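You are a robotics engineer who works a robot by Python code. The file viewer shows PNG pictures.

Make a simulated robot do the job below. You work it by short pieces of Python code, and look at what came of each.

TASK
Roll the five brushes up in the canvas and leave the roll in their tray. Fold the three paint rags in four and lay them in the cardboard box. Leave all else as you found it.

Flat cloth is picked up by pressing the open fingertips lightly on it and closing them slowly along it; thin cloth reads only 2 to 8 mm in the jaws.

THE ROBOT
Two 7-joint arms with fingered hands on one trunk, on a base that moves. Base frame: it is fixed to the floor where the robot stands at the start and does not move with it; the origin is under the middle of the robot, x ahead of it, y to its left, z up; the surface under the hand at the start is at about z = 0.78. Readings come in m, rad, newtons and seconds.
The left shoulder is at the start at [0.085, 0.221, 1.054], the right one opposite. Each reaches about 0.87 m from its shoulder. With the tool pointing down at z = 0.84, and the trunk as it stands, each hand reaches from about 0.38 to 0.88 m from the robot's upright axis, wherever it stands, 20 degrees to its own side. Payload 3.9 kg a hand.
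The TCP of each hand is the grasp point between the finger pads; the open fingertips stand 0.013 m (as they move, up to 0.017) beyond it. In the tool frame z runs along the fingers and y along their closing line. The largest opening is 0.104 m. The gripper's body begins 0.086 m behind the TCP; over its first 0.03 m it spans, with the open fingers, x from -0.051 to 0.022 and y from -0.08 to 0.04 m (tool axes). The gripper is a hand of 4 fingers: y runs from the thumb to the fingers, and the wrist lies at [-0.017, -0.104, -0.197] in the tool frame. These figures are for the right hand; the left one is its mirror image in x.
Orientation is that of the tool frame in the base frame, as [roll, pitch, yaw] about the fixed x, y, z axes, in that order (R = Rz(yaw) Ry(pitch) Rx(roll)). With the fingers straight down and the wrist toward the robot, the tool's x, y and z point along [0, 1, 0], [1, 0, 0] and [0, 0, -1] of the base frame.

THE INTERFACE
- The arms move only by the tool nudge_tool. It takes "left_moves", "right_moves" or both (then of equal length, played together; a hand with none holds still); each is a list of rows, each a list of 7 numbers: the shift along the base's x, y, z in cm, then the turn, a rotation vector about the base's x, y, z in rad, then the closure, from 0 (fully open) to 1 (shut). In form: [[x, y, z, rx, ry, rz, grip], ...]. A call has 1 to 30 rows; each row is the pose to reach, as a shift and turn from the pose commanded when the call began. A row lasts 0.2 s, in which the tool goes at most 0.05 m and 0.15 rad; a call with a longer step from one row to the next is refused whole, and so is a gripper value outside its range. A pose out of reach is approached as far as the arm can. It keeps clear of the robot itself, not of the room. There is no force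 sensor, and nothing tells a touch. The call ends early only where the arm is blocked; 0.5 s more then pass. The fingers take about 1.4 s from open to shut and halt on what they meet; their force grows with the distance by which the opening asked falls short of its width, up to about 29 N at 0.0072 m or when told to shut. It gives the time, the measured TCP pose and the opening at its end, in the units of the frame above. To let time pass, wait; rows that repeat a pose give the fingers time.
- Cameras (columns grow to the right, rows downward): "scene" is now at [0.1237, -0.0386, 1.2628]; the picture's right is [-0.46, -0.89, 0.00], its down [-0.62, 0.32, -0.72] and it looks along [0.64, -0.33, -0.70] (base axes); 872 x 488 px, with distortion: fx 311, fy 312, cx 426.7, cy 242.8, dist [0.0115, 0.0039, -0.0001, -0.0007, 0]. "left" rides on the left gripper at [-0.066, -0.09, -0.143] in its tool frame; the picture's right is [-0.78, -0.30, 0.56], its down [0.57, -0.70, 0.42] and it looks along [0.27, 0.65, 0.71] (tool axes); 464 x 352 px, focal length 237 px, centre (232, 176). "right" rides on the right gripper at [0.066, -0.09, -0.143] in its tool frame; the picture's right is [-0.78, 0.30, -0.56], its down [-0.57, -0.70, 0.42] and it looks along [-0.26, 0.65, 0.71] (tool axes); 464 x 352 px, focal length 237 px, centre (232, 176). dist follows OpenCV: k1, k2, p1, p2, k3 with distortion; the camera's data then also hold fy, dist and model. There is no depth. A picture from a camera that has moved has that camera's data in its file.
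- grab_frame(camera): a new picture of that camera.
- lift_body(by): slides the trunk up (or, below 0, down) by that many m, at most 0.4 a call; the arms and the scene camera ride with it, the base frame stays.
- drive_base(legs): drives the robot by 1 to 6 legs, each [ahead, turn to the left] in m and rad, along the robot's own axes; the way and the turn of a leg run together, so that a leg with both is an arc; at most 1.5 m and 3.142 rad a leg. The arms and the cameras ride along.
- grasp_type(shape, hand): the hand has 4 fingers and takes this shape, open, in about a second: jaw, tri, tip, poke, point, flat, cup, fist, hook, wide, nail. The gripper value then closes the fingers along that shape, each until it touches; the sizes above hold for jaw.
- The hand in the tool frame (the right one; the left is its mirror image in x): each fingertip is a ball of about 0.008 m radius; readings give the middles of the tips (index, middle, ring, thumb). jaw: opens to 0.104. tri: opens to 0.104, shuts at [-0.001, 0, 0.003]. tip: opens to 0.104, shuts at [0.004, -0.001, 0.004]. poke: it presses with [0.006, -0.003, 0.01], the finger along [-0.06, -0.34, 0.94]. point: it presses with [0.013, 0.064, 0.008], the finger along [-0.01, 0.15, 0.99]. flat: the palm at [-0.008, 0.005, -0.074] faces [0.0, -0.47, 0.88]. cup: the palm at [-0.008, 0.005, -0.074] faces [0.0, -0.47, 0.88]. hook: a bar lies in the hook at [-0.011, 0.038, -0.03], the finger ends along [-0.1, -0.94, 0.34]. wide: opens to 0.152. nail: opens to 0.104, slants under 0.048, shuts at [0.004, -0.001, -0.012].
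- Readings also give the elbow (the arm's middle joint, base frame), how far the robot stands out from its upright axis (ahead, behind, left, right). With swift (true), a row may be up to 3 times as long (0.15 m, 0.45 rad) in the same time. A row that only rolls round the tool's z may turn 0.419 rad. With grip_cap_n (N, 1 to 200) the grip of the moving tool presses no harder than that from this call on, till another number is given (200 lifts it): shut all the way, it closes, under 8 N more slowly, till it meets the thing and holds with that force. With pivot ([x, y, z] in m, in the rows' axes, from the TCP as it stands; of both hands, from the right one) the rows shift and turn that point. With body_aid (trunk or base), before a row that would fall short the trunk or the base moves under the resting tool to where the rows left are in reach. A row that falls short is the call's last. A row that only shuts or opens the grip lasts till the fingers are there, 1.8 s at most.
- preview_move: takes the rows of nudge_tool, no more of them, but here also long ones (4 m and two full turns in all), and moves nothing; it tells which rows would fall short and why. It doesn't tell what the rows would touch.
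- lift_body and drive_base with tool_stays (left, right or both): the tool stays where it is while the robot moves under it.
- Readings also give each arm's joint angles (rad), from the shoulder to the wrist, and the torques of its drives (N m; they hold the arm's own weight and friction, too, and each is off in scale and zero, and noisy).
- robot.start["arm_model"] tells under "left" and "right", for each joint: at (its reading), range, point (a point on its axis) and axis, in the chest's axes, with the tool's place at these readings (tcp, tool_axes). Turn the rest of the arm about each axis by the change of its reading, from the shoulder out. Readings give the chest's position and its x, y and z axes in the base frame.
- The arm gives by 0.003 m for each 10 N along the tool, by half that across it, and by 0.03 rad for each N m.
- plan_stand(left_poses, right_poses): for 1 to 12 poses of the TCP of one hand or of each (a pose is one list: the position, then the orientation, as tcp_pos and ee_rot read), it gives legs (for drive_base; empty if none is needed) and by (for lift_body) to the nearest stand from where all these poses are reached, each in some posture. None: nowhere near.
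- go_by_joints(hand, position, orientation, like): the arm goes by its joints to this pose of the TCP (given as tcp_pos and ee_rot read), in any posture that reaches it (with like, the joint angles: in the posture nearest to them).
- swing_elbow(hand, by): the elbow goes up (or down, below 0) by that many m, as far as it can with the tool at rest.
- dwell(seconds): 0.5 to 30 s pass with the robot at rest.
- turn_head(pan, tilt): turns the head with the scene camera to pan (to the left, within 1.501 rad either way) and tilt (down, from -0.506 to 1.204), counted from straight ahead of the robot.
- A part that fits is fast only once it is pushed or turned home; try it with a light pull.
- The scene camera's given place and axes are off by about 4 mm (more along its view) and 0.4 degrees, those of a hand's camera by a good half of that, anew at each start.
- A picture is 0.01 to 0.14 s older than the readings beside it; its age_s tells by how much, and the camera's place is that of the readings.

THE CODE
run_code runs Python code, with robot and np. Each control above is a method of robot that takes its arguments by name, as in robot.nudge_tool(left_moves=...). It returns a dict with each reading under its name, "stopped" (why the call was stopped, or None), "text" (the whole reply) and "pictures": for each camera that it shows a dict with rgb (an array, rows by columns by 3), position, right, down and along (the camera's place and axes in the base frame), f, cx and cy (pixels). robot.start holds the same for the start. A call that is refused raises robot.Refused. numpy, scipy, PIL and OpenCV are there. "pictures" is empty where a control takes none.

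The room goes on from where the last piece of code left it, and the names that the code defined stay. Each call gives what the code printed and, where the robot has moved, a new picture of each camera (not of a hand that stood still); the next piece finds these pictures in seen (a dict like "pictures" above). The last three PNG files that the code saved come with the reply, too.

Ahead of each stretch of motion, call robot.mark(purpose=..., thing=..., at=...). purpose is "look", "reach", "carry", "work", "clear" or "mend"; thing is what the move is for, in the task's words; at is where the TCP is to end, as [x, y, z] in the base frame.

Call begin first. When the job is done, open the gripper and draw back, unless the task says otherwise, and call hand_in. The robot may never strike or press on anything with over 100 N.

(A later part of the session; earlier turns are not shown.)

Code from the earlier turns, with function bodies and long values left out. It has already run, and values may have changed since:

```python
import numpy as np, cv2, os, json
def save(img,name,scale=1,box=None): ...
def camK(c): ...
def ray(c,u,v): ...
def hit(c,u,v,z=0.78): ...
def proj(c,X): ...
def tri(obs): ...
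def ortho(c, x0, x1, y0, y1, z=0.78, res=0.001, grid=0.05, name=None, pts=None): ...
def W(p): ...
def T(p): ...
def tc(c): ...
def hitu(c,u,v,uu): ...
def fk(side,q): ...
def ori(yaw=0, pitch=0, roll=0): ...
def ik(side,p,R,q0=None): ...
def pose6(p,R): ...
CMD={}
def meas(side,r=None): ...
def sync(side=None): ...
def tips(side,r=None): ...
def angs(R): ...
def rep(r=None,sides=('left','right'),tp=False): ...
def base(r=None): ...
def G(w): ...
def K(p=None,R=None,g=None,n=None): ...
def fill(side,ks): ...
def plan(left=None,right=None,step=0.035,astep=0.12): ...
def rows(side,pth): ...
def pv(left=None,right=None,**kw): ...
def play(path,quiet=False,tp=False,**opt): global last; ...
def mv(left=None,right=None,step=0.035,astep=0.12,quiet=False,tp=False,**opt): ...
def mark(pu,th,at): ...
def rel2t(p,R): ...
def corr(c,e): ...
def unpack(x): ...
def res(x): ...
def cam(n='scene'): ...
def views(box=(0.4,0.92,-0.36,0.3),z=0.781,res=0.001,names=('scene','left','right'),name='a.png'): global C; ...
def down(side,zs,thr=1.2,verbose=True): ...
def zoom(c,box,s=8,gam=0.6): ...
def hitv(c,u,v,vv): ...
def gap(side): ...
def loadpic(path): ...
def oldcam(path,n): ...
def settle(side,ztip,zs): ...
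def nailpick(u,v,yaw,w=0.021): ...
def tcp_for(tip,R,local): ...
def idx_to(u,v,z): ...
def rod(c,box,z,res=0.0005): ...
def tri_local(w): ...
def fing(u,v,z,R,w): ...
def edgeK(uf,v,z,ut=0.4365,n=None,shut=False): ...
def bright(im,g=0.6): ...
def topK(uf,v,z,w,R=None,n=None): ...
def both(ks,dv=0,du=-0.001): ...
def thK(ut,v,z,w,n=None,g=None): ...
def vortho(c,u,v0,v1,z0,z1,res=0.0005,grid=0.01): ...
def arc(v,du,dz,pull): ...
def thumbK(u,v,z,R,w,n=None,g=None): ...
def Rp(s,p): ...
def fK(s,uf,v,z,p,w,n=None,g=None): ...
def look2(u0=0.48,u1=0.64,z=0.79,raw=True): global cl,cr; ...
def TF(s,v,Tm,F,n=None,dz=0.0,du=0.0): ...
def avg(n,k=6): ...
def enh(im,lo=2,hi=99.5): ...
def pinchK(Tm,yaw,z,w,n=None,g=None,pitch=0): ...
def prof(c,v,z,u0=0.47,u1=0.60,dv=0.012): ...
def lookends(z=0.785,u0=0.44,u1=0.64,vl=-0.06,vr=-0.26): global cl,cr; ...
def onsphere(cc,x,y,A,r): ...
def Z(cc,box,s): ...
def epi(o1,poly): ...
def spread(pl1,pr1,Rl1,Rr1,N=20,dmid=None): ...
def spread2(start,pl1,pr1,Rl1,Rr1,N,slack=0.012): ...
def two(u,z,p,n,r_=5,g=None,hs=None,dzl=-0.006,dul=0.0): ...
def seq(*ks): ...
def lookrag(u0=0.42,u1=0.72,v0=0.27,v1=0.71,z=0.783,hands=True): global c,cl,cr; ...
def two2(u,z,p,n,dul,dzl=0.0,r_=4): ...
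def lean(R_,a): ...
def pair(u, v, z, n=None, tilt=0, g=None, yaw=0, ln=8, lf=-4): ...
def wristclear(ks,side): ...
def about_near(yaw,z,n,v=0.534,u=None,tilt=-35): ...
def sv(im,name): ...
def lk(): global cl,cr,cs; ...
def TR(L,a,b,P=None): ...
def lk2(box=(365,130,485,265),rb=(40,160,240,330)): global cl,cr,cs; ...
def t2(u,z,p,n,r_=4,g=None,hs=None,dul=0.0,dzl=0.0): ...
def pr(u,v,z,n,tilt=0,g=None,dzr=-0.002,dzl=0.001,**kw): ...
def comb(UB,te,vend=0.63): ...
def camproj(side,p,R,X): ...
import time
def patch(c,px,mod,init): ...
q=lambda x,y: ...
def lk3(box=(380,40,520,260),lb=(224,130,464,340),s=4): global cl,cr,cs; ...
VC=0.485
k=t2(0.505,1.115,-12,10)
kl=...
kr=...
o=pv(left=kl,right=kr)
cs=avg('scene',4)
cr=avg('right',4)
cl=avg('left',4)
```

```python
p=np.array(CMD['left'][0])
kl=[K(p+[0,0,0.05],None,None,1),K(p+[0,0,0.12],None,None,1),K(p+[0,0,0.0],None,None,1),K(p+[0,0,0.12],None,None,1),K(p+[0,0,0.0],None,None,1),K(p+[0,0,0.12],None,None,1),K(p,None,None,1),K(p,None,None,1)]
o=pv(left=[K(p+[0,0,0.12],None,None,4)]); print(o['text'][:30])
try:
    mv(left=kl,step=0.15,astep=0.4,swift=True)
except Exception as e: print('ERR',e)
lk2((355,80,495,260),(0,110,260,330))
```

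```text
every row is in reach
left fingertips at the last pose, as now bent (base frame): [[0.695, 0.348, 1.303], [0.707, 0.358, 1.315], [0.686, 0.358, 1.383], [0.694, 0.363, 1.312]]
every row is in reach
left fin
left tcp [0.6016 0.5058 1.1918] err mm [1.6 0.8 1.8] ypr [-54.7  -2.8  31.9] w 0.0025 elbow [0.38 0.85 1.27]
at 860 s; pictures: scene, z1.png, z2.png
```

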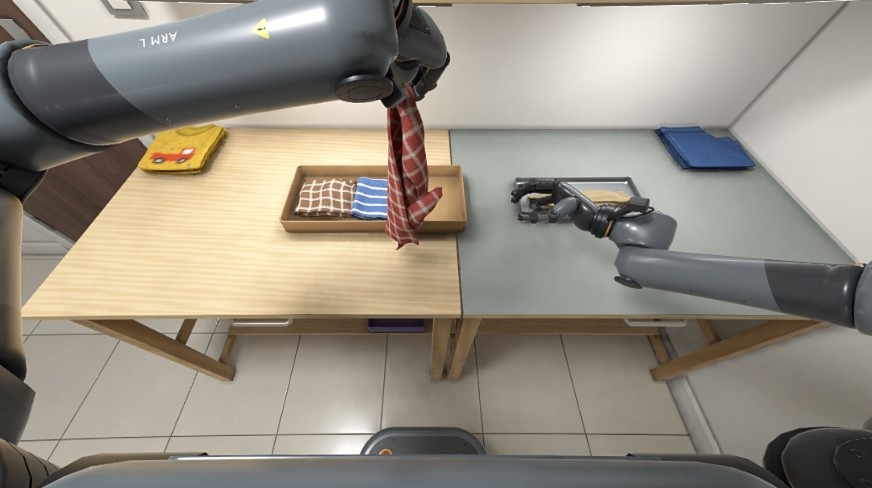

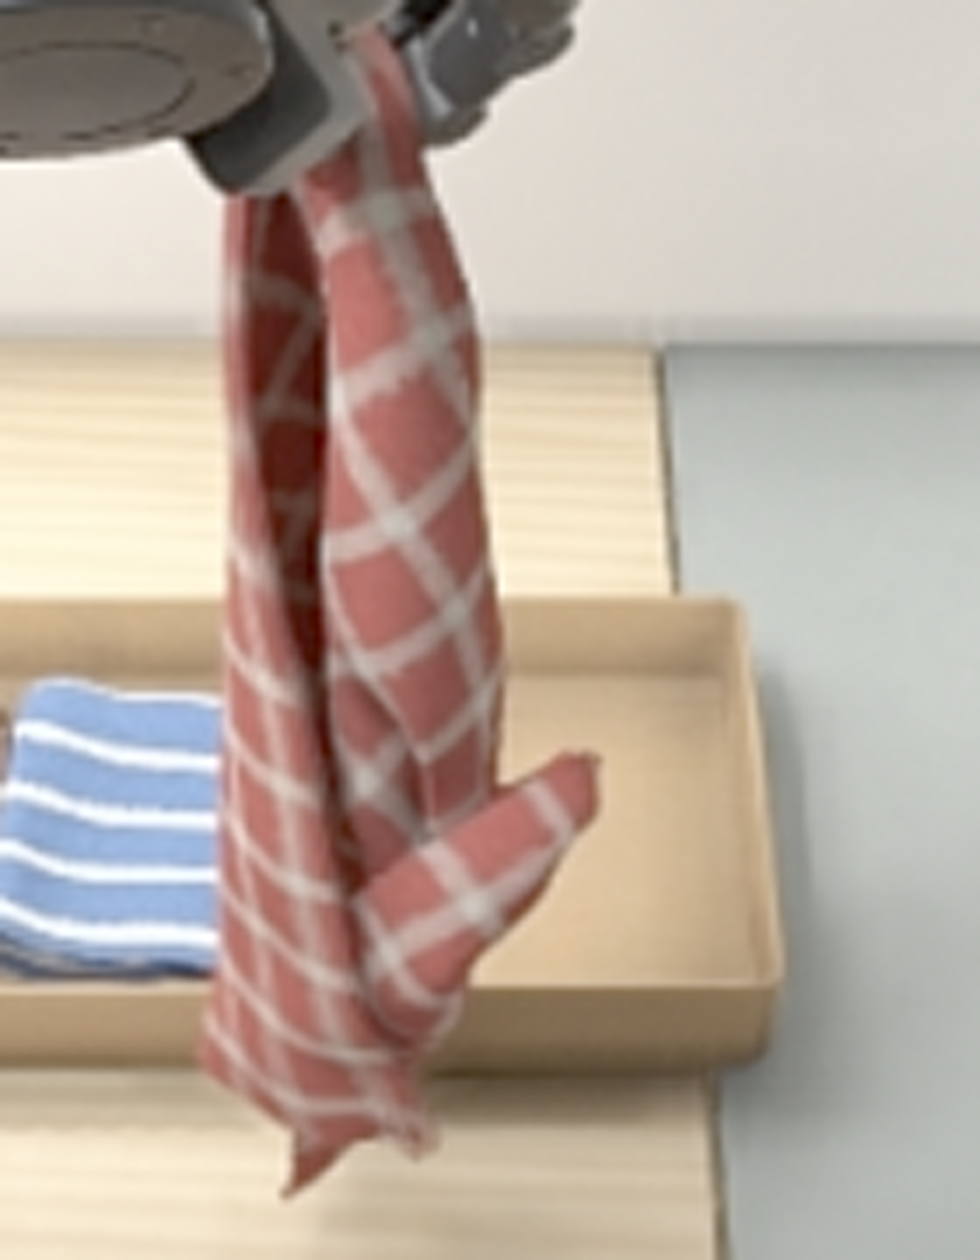

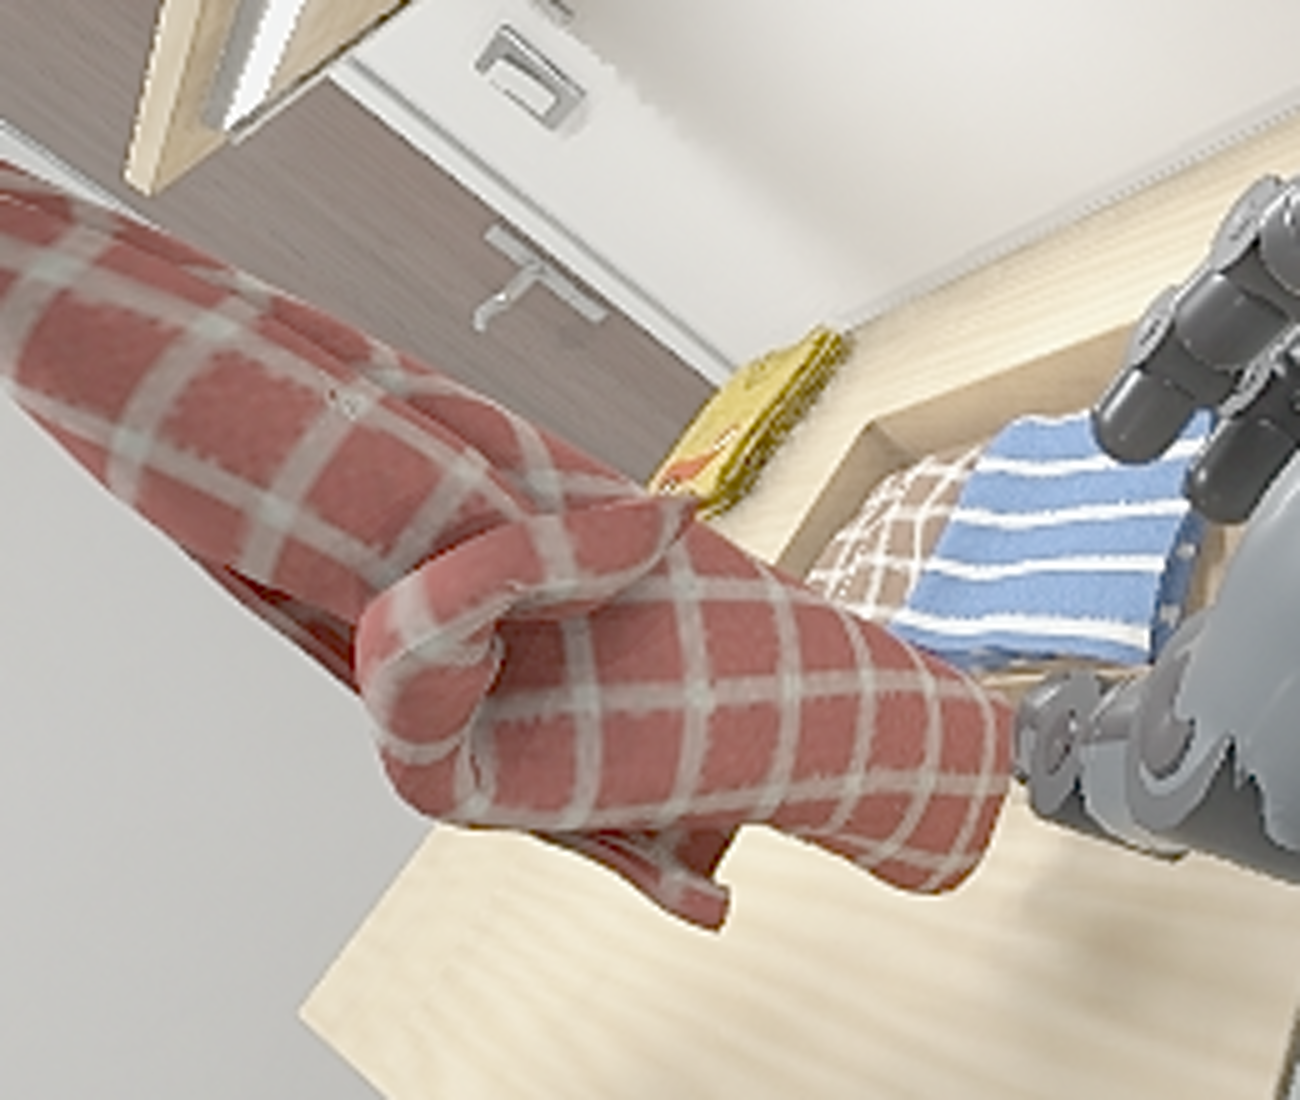

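```python
time.sleep(2)
cs=avg('scene',4); cr=avg('right',4); cl=avg('left',4)
save(zoom(cs,(385,165,455,245),12,0.5),'z1.png')
save(zoom(cr,(55,185,165,305),9,0.45),'z2.png')
save(zoom(cl,(340,135,464,260),8,0.5),'z3.png')
```

```text
at 863 s; pictures: z1.png, z2.png, z3.png
```

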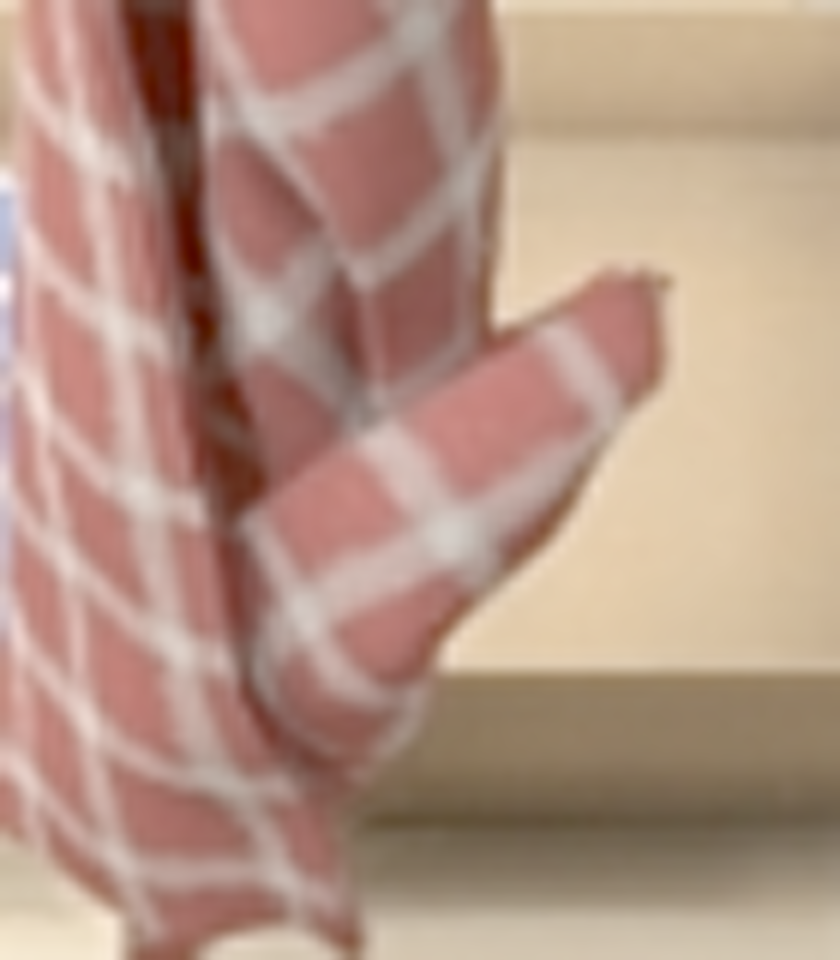

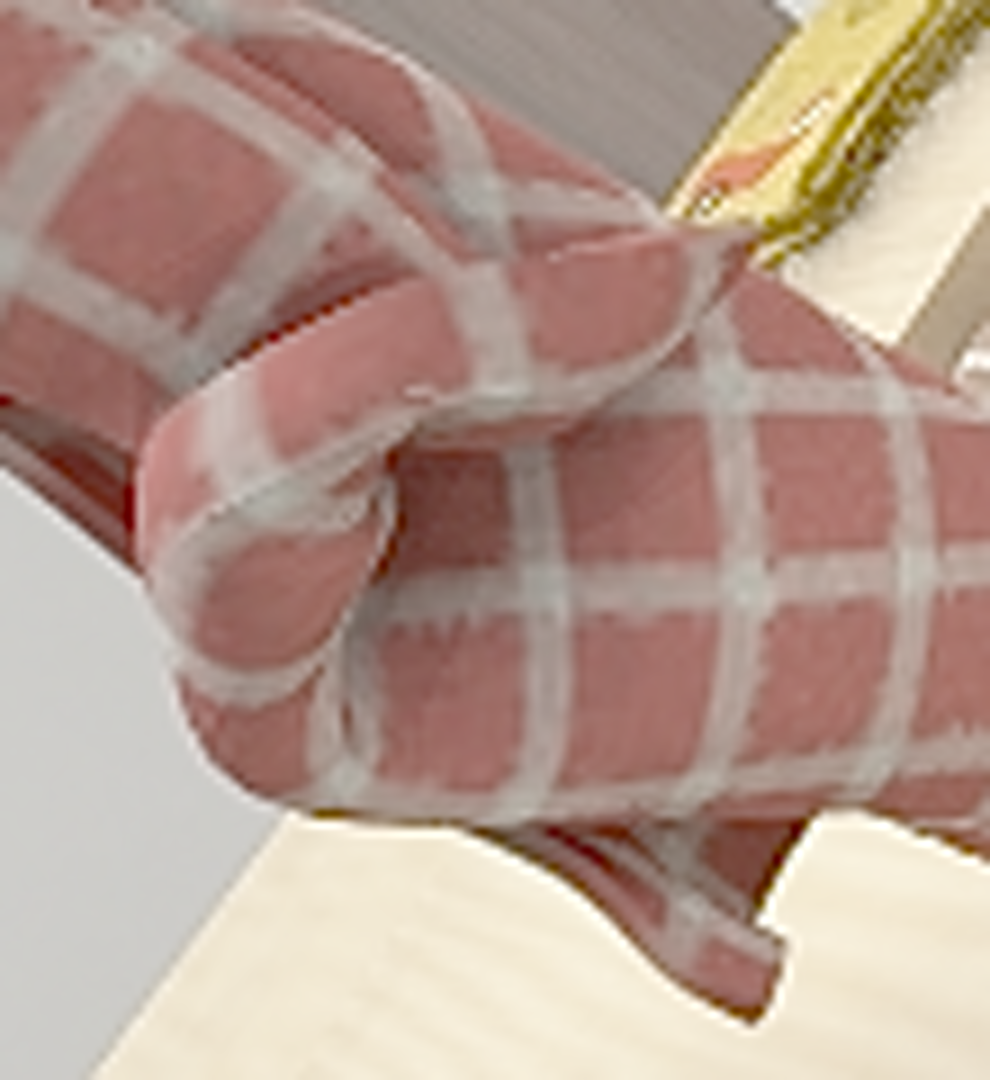

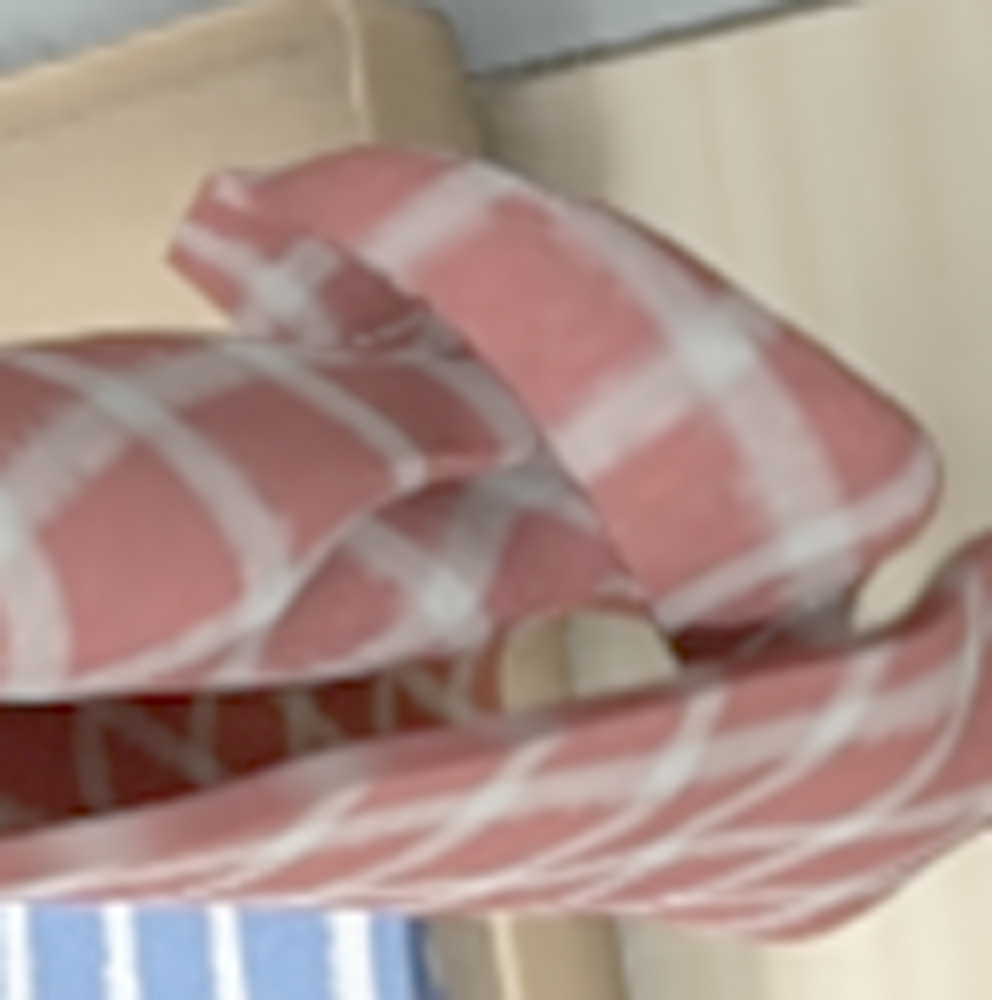

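```python
s_=Z(cs,(385,165),12); r_=Z(cr,(55,185),9); l_=Z(cl,(340,135),8)
for n,p,q,w in [('tip',(665,280),(765,235),(220,180)),('X0',(605,410),(505,395),(505,190)),('X1',(455,545),(245,490),(715,350)),('X2',(305,612),(170,590),(815,545)),('e0',(548,330),(480,270),(375,255)),('e1',(375,435),(225,380),(565,460))]:
    print(n,tri([s_(*p),r_(*q),l_(*w)]))
```

```text
tip (array([0.6186, 0.4393, 0.9865]), [0.004138381633389092, 0.0015503247987262991, 0.004606359777619915])
X0 (array([0.5801, 0.4502, 0.997 ]), [0.0034952772208327863, 0.006595832238961241, 0.009272232785107285])
X1 (array([0.5543, 0.4748, 1.0065]), [0.005238682420303042, 0.01227465712399449, 0.0072408577150549335])
X2 (array([0.5454, 0.4982, 1.0029]), [0.006325258884789511, 0.009664383194134122, 0.0035388997178457406])
e0 (array([0.592 , 0.4581, 1.0064]), [0.0029933821738926587, 0.008353367244076215, 0.008595269914632619])
e1 (array([0.567 , 0.4867, 1.0162]), [0.0047816570402470625, 0.011389577000771926, 0.00678349272945056])
at 863 s; pictures: none, as the robot has not moved
```

```python
r=robot.dwell(seconds=4); last=r
cs=avg('scene',3); cr=avg('right',3); cl=avg('left',3)
save(zoom(cs,(385,165,455,245),12,0.5),'z1.png')
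save(zoom(cr,(55,185,165,305),9,0.45),'z2.png')
save(zoom(cl,(340,135,464,260),8,0.5),'z3.png')
```

```text
at 870 s; pictures: scene, z1.png, z2.png, z3.png
```

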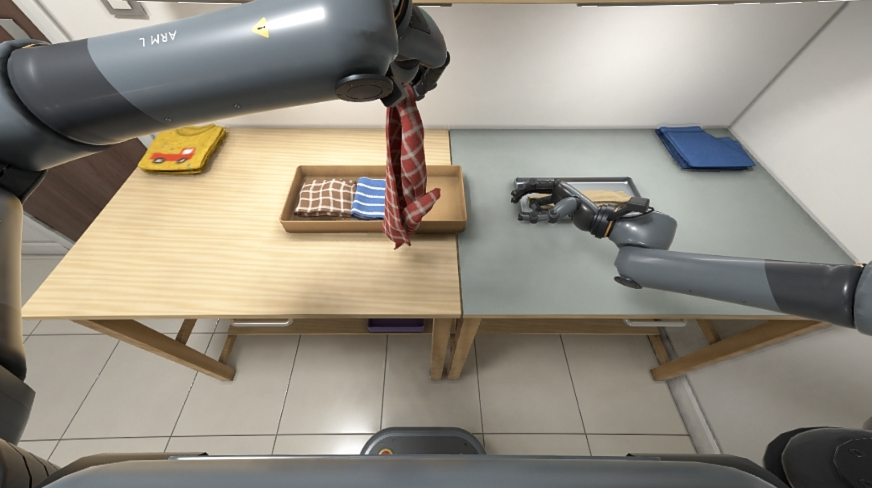

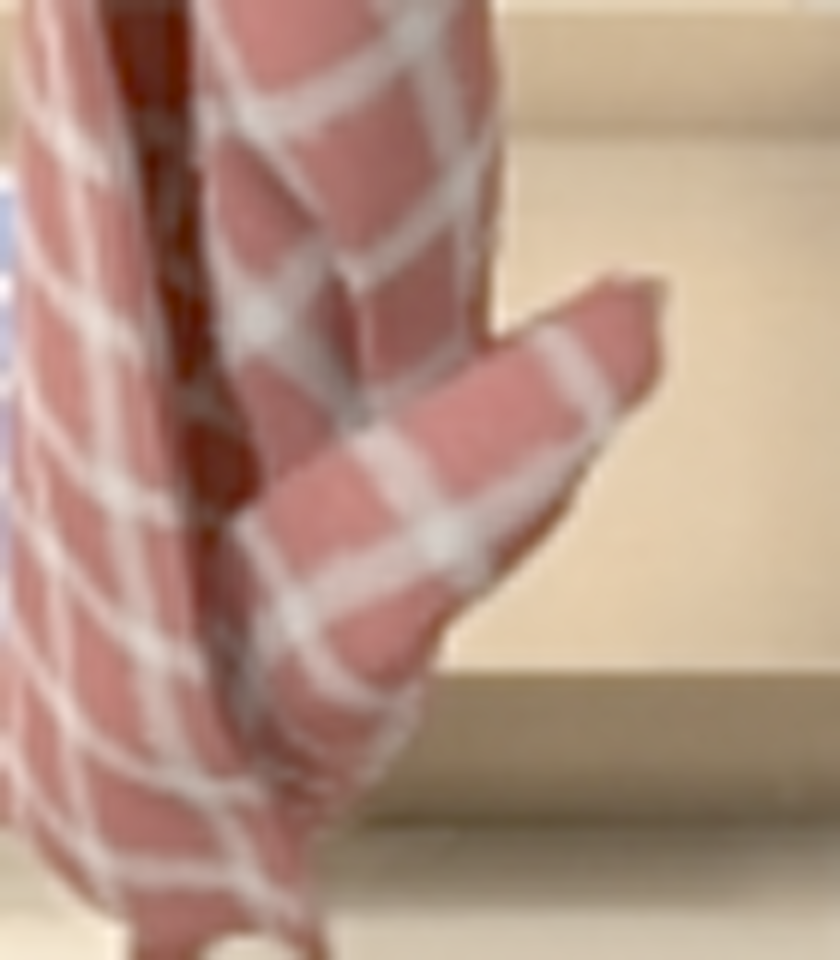

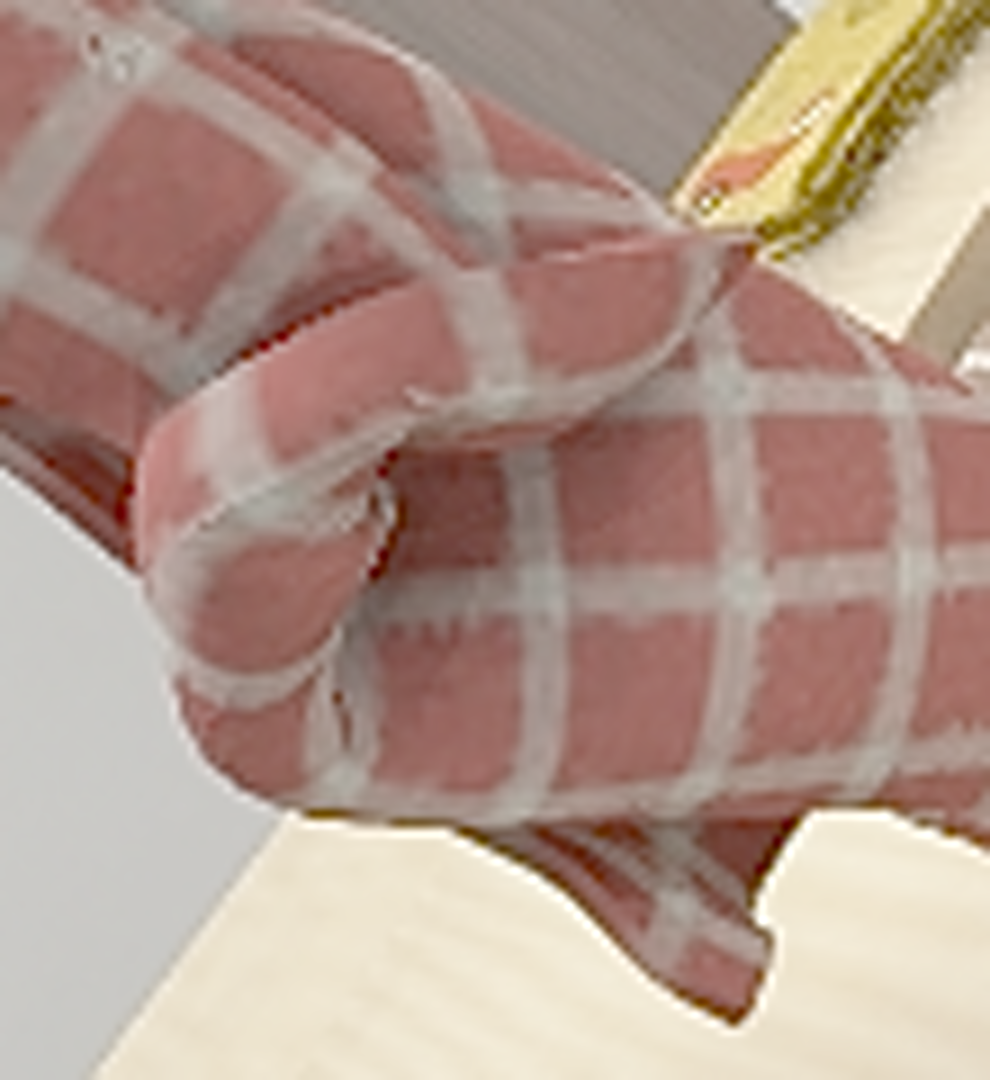

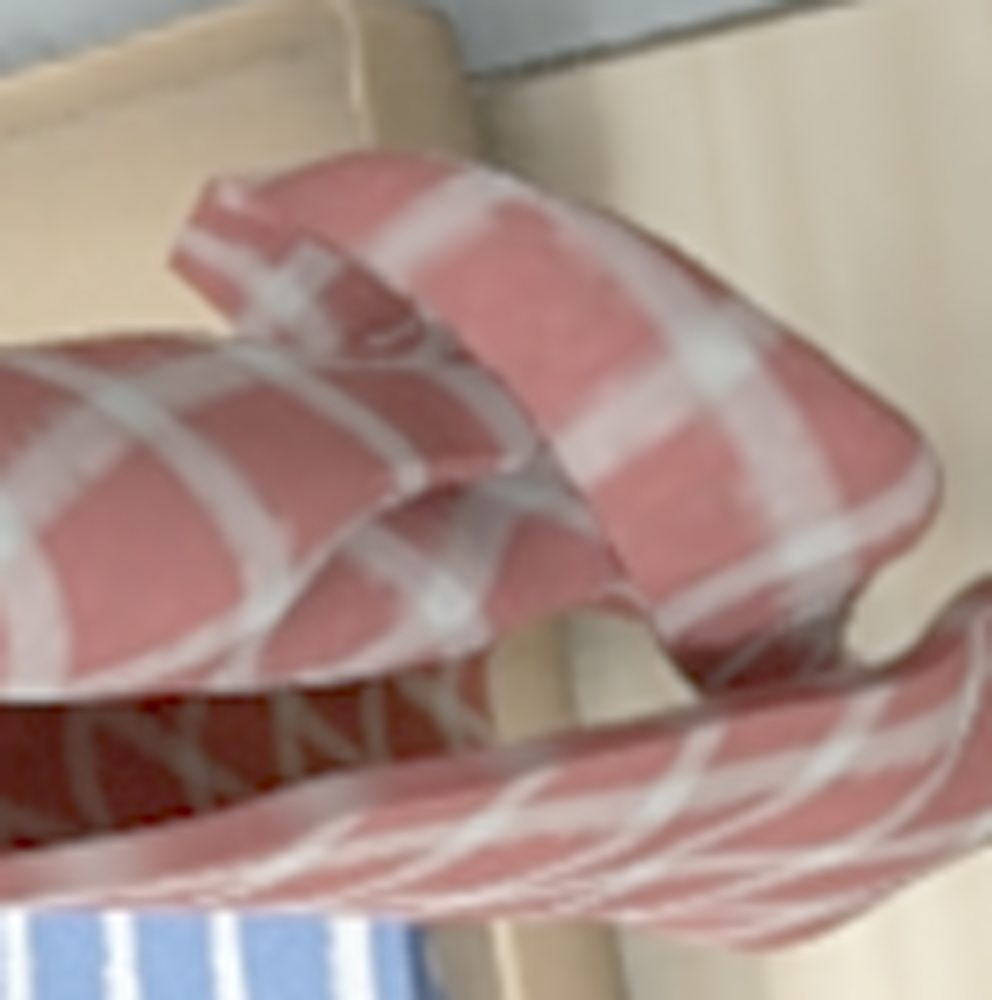

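```python
s_=Z(cs,(385,165),12); r_=Z(cr,(55,185),9); l_=Z(cl,(340,135),8)
for n,p,q,w in [('tip',(660,285),(757,242),(215,185)),('X0',(600,415),(503,402),(505,195)),('X1',(445,545),(243,492),(713,355)),('X2',(295,615),(168,592),(812,550)),('e0',(542,332),(478,275),(375,260)),('e1',(368,435),(222,382),(562,462))]:
    print(n,tri([s_(*p),r_(*q)]),tri([s_(*p),l_(*w)]),tri([r_(*q),l_(*w)]))
print(cl['position'],meas('left')[0]+meas('left')[1]@np.array([-0.066,-0.09,-0.143]))
```

```text
tip (array([0.6206, 0.4422, 0.9864]), [0.0013997955839324414, 0.0013997955839322824]) (array([0.6031, 0.4429, 1.0059]), [0.0003146727966814703, 0.00031467279668151297]) (array([0.6168, 0.4382, 0.9856]), [0.0016550405793177517, 0.0016550405793176273])
X0 (array([0.5853, 0.4526, 0.9966]), [0.0013523757290182545, 0.0013523757290182866]) (array([0.5592, 0.4541, 1.022 ]), [0.0005543139765108394, 0.0005543139765108713]) (array([0.5787, 0.4491, 0.9954]), [0.007334310529413897, 0.007334310529414021])
X1 (array([0.5586, 0.4767, 1.0066]), [0.008510371753603073, 0.00851037175360308]) (array([0.5462, 0.4762, 1.0079]), [0.0003919239104072048, 0.0003919239104071791]) (array([0.5559, 0.4749, 1.0092]), [0.009438751002909324, 0.00943875100290933])
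X2 (array([0.5472, 0.4995, 1.0028]), [0.00805399654533903, 0.008053996545339163]) (array([0.5458, 0.4995, 0.992 ]), [0.00022223376988356433, 0.00022223376988363177]) (array([0.5474, 0.4989, 1.0061]), [0.006156116884806865, 0.006156116884807031])
e0 (array([0.5973, 0.4617, 1.0063]), [0.0037953098005370726, 0.0037953098005374126]) (array([0.5719, 0.4614, 1.027 ]), [0.0009220125714119316, 0.0009220125714119572]) (array([0.5914, 0.4559, 1.0064]), [0.007891538148172684, 0.007891538148172795])
e1 (array([0.5709, 0.4882, 1.0166]), [0.007876966660656234, 0.007876966660656086]) (array([0.5592, 0.4878, 1.0178]), [0.00048539980237218564, 0.0004853998023721697]) (array([0.5683, 0.4862, 1.0188]), [0.008721826589239033, 0.008721826589238958])
[0.445  0.4956 1.2799] [0.444  0.4968 1.2821]
at 870 s; pictures: none, as the robot has not moved
```

```python
for n,p,w in [('a',(355,275),(410,472)),('b',(462,183),(235,352)),('c',(262,130),(265,590)),('d',(262,322),(440,603)),('e',(415,35),(120,400)),('f',(365,400),(510,455))]:
    print(n,tri([s_(*p),l_(*w)]))
for n,q,w in [('b',(335,190),(235,352)),('e',(130,55),(120,400)),('T',(757,242),(170,262)),('T2',(700,265),(190,245)),('X-1',(478,275),(225,190)),('X0',(243,492),(505,195)),('e0',(222,382),(375,260))]:
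    print(n,tri([r_(*q),l_(*w)]))
```

```text
a (array([0.5603, 0.4887, 1.0496]), [0.0006326857198934653, 0.0006326857198935803])
b (array([0.576 , 0.4732, 1.053 ]), [0.0010189282502423283, 0.001018928250242278])
c (array([0.5653, 0.501 , 1.0723]), [0.0007533005976811604, 0.000753300597681037])
d (array([0.5679, 0.5035, 1.0323]), [0.0002380995868673588, 0.0002380995868673435])
e (array([0.5709, 0.4797, 1.0846]), [0.0007689159952062558, 0.0007689159952063138])
f (array([0.5625, 0.4874, 1.022 ]), [0.0013127288144320012, 0.0013127288144319394])
b (array([0.5964, 0.4685, 1.0272]), [0.004555342609621134, 0.004555342609621396])
e (array([0.5966, 0.475 , 1.056 ]), [0.00588802458102267, 0.0058880245810225395])
T (array([0.6232, 0.4495, 0.9842]), [0.0012335927479989236, 0.0012335927479987965])
T2 (array([0.6159, 0.4483, 0.9893]), [0.0017486654591480336, 0.0017486654591481578])
X-1 (array([0.5968, 0.4451, 1.0122]), [0.0012325703696390042, 0.0012325703696389767])
X0 (array([0.5618, 0.4537, 1.0156]), [5.6767059765891774e-05, 5.676705976594838e-05])
e0 (array([0.5725, 0.4604, 1.0253]), [0.0005783884693853779, 0.0005783884693855936])
at 870 s; pictures: none, as the robot has not moved
```

```python
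def fT(p,R,n,g=None,w=0.04):
    return K(np.array(p)-R@np.array([0,w/2+0.008,0.004]),R,g,n)
R=ori(72,30)
kr=[fT([0.585,0.39,1.07],ori(55,25,20),7,G(0.04)),fT([0.586,0.460,1.058],R,4),fT([0.586,0.462,1.012],R,4),fT([0.578,0.448,0.975],ori(72,36),3),fT([0.562,0.415,0.945],ori(68,42),3),fT([0.57,0.35,0.945],ori(55,35,20),4)]
o=pv(right=kr); print(o['text'][:200])
if 'every row' in o['text']:
    mv(right=kr[:3],tp=True)
    cs=avg('scene',1); cl=avg('left',1)
    save(zoom(cl,(320,105,464,260),7,0.5),'z3.png')
    save(zoom(cs,(385,130,505,250),8,0.5),'z1.png')
```

```text
every row is in reach
right fingertips at the last pose, as now bent (base frame): [[0.624, 0.22, 0.947], [0.638, 0.206, 0.941], [0.612, 0.146, 0.96], [0.591, 0.192, 0.917]]
every row is in reach
right fingertips at the last pose, as now bent (base frame): [[0.624, 0.22, 0.947], [0.638, 0.206, 0.941], [0.612, 0.146, 0.96], [0.591, 0.192, 0.917]]
right tcp [0.5784 0.4364 1.0011] err mm [ 0.5 -0.6 -0.4] ypr [71.8 30.2  0. ] w 0.0413 elbow [0.31 0.01 1.22]
   tips [[0.5781, 0.4635, 1.0109], [0.597, 0.4574, 1.0124], [0.5966, 0.3954, 1.0435], [0.5706, 0.4135, 0.9849]] 
   q [1.063, 1.271, -1.484, 1.915, -0.084, 0.314, 1.314] tau [14.54, 5.09, 9.73, 2.11, 0.09, 0.41, -0.04]
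at 874 s; pictures: scene, right, z3.png, z1.png
```

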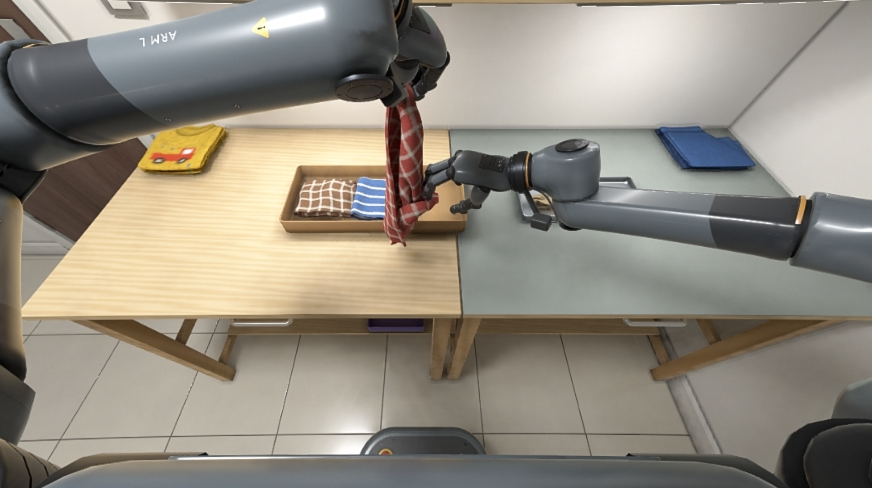

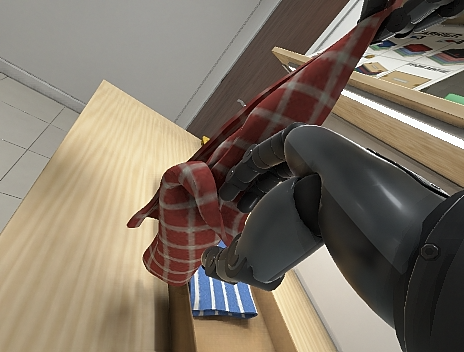

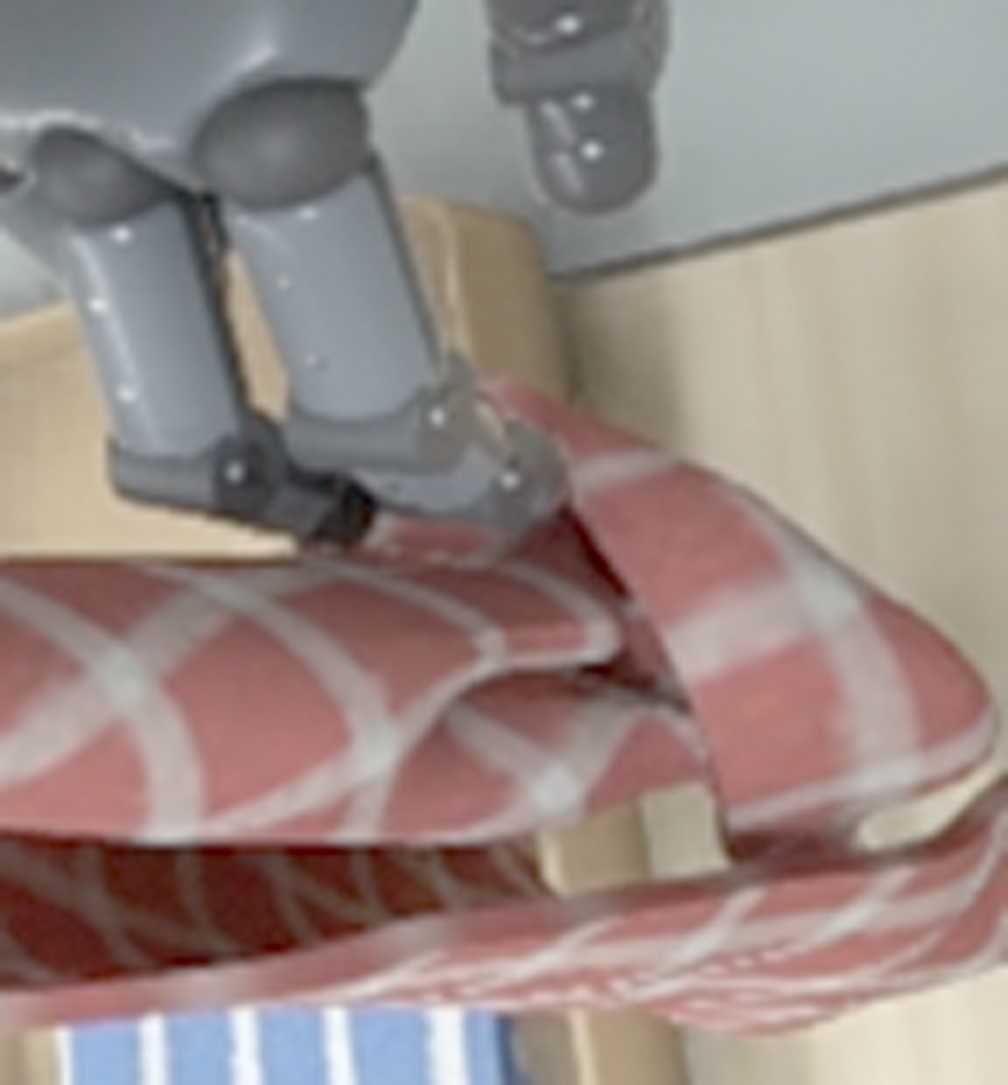

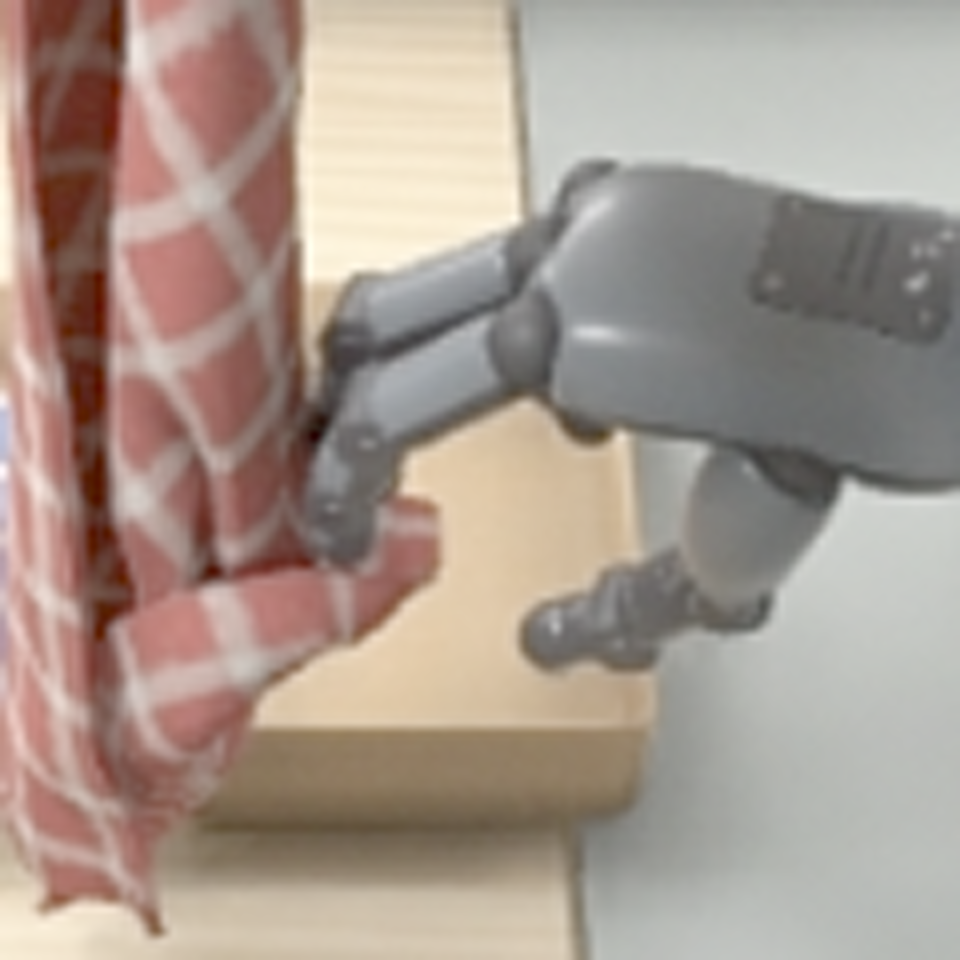

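```python
kr2=[fT([0.578,0.458,0.975],ori(72,32),3),fT([0.56,0.44,0.94],ori(68,38),3),fT([0.545,0.40,0.925],ori(62,40),3)]
o=pv(right=kr2); print(o['text'][:30])
if 'every row' in o['text']:
    mv(right=kr2)
    cs=avg('scene',1); cl=avg('left',1); cr=avg('right',1)
    save(zoom(cl,(300,85,464,280),5,0.5),'z3.png')
    save(zoom(cs,(365,120,505,270),7,0.5),'z1.png')
```

```text
every row is in reach
right fingertips at the last pose, as now bent (base frame): [[0.612, 0.275, 0.925], [0.628, 0.262, 0.925], [0.6, 0.201, 0.947], [0.59, 0.236, 0.89]]
every row is in reach
right fi
right tcp [0.5327 0.3806 0.911 ] err mm [-1.   1.8  0.9] ypr [62.  40.3  0.2] w 0.0413 elbow [ 0.19 -0.01  1.11]
at 878 s; pictures: scene, right, z3.png, z1.png
```

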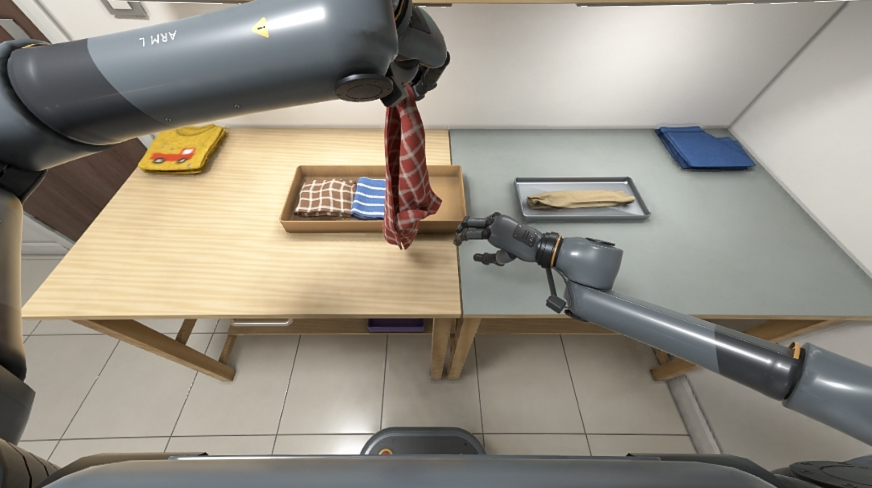

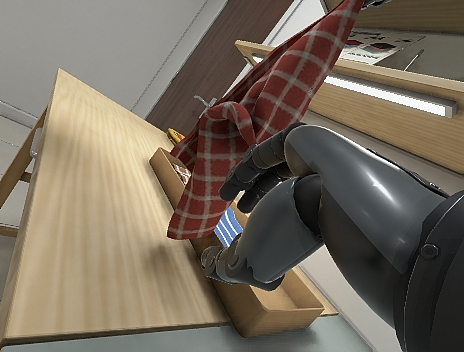

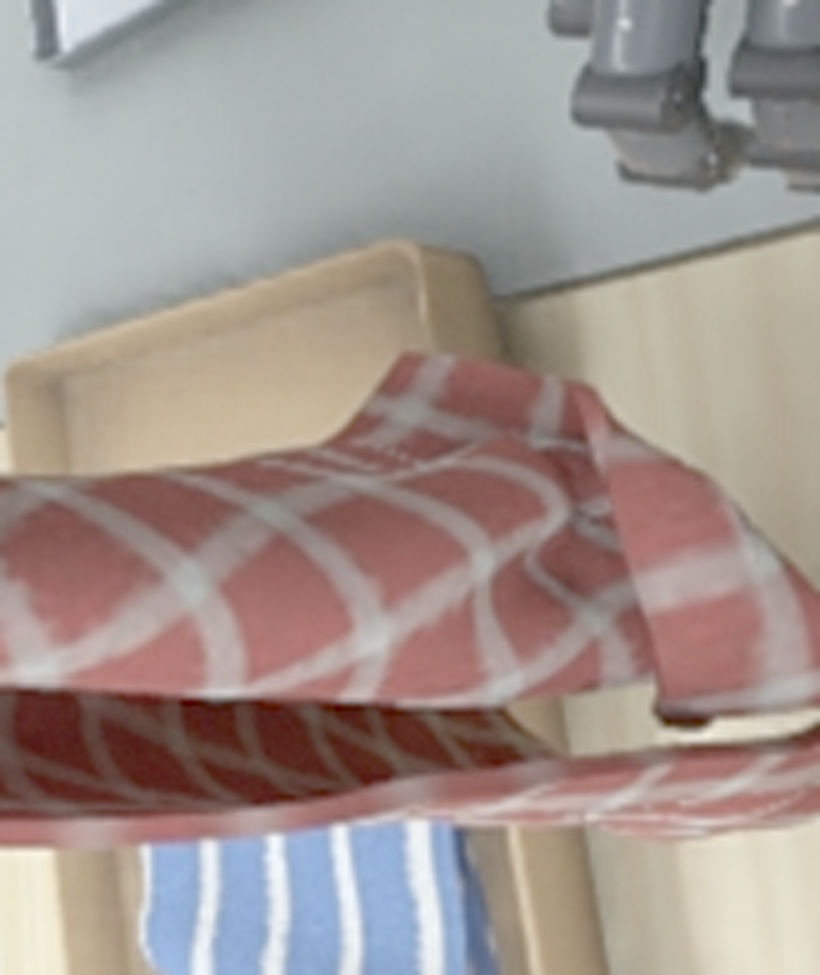

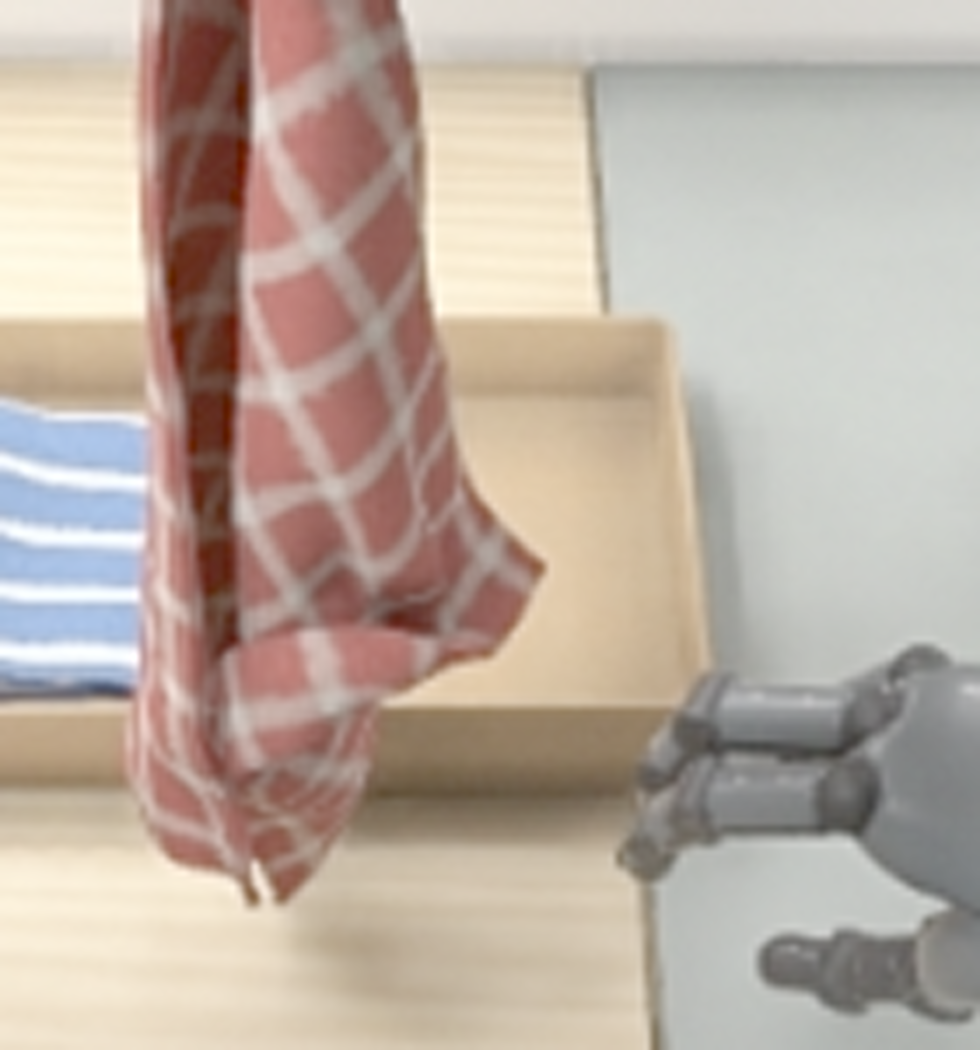

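```python
time.sleep(2.5)
cs=avg('scene',3); cl=avg('left',3); cr=avg('right',3)
save(zoom(cs,(385,160,455,240),12,0.5),'z1.png')
save(zoom(cl,(340,135,464,250),8,0.5),'z3.png')
save(zoom(cr,(160,60,330,250),5,0.5),'z2.png')
```

```text
at 880 s; pictures: z1.png, z3.png, z2.png
```

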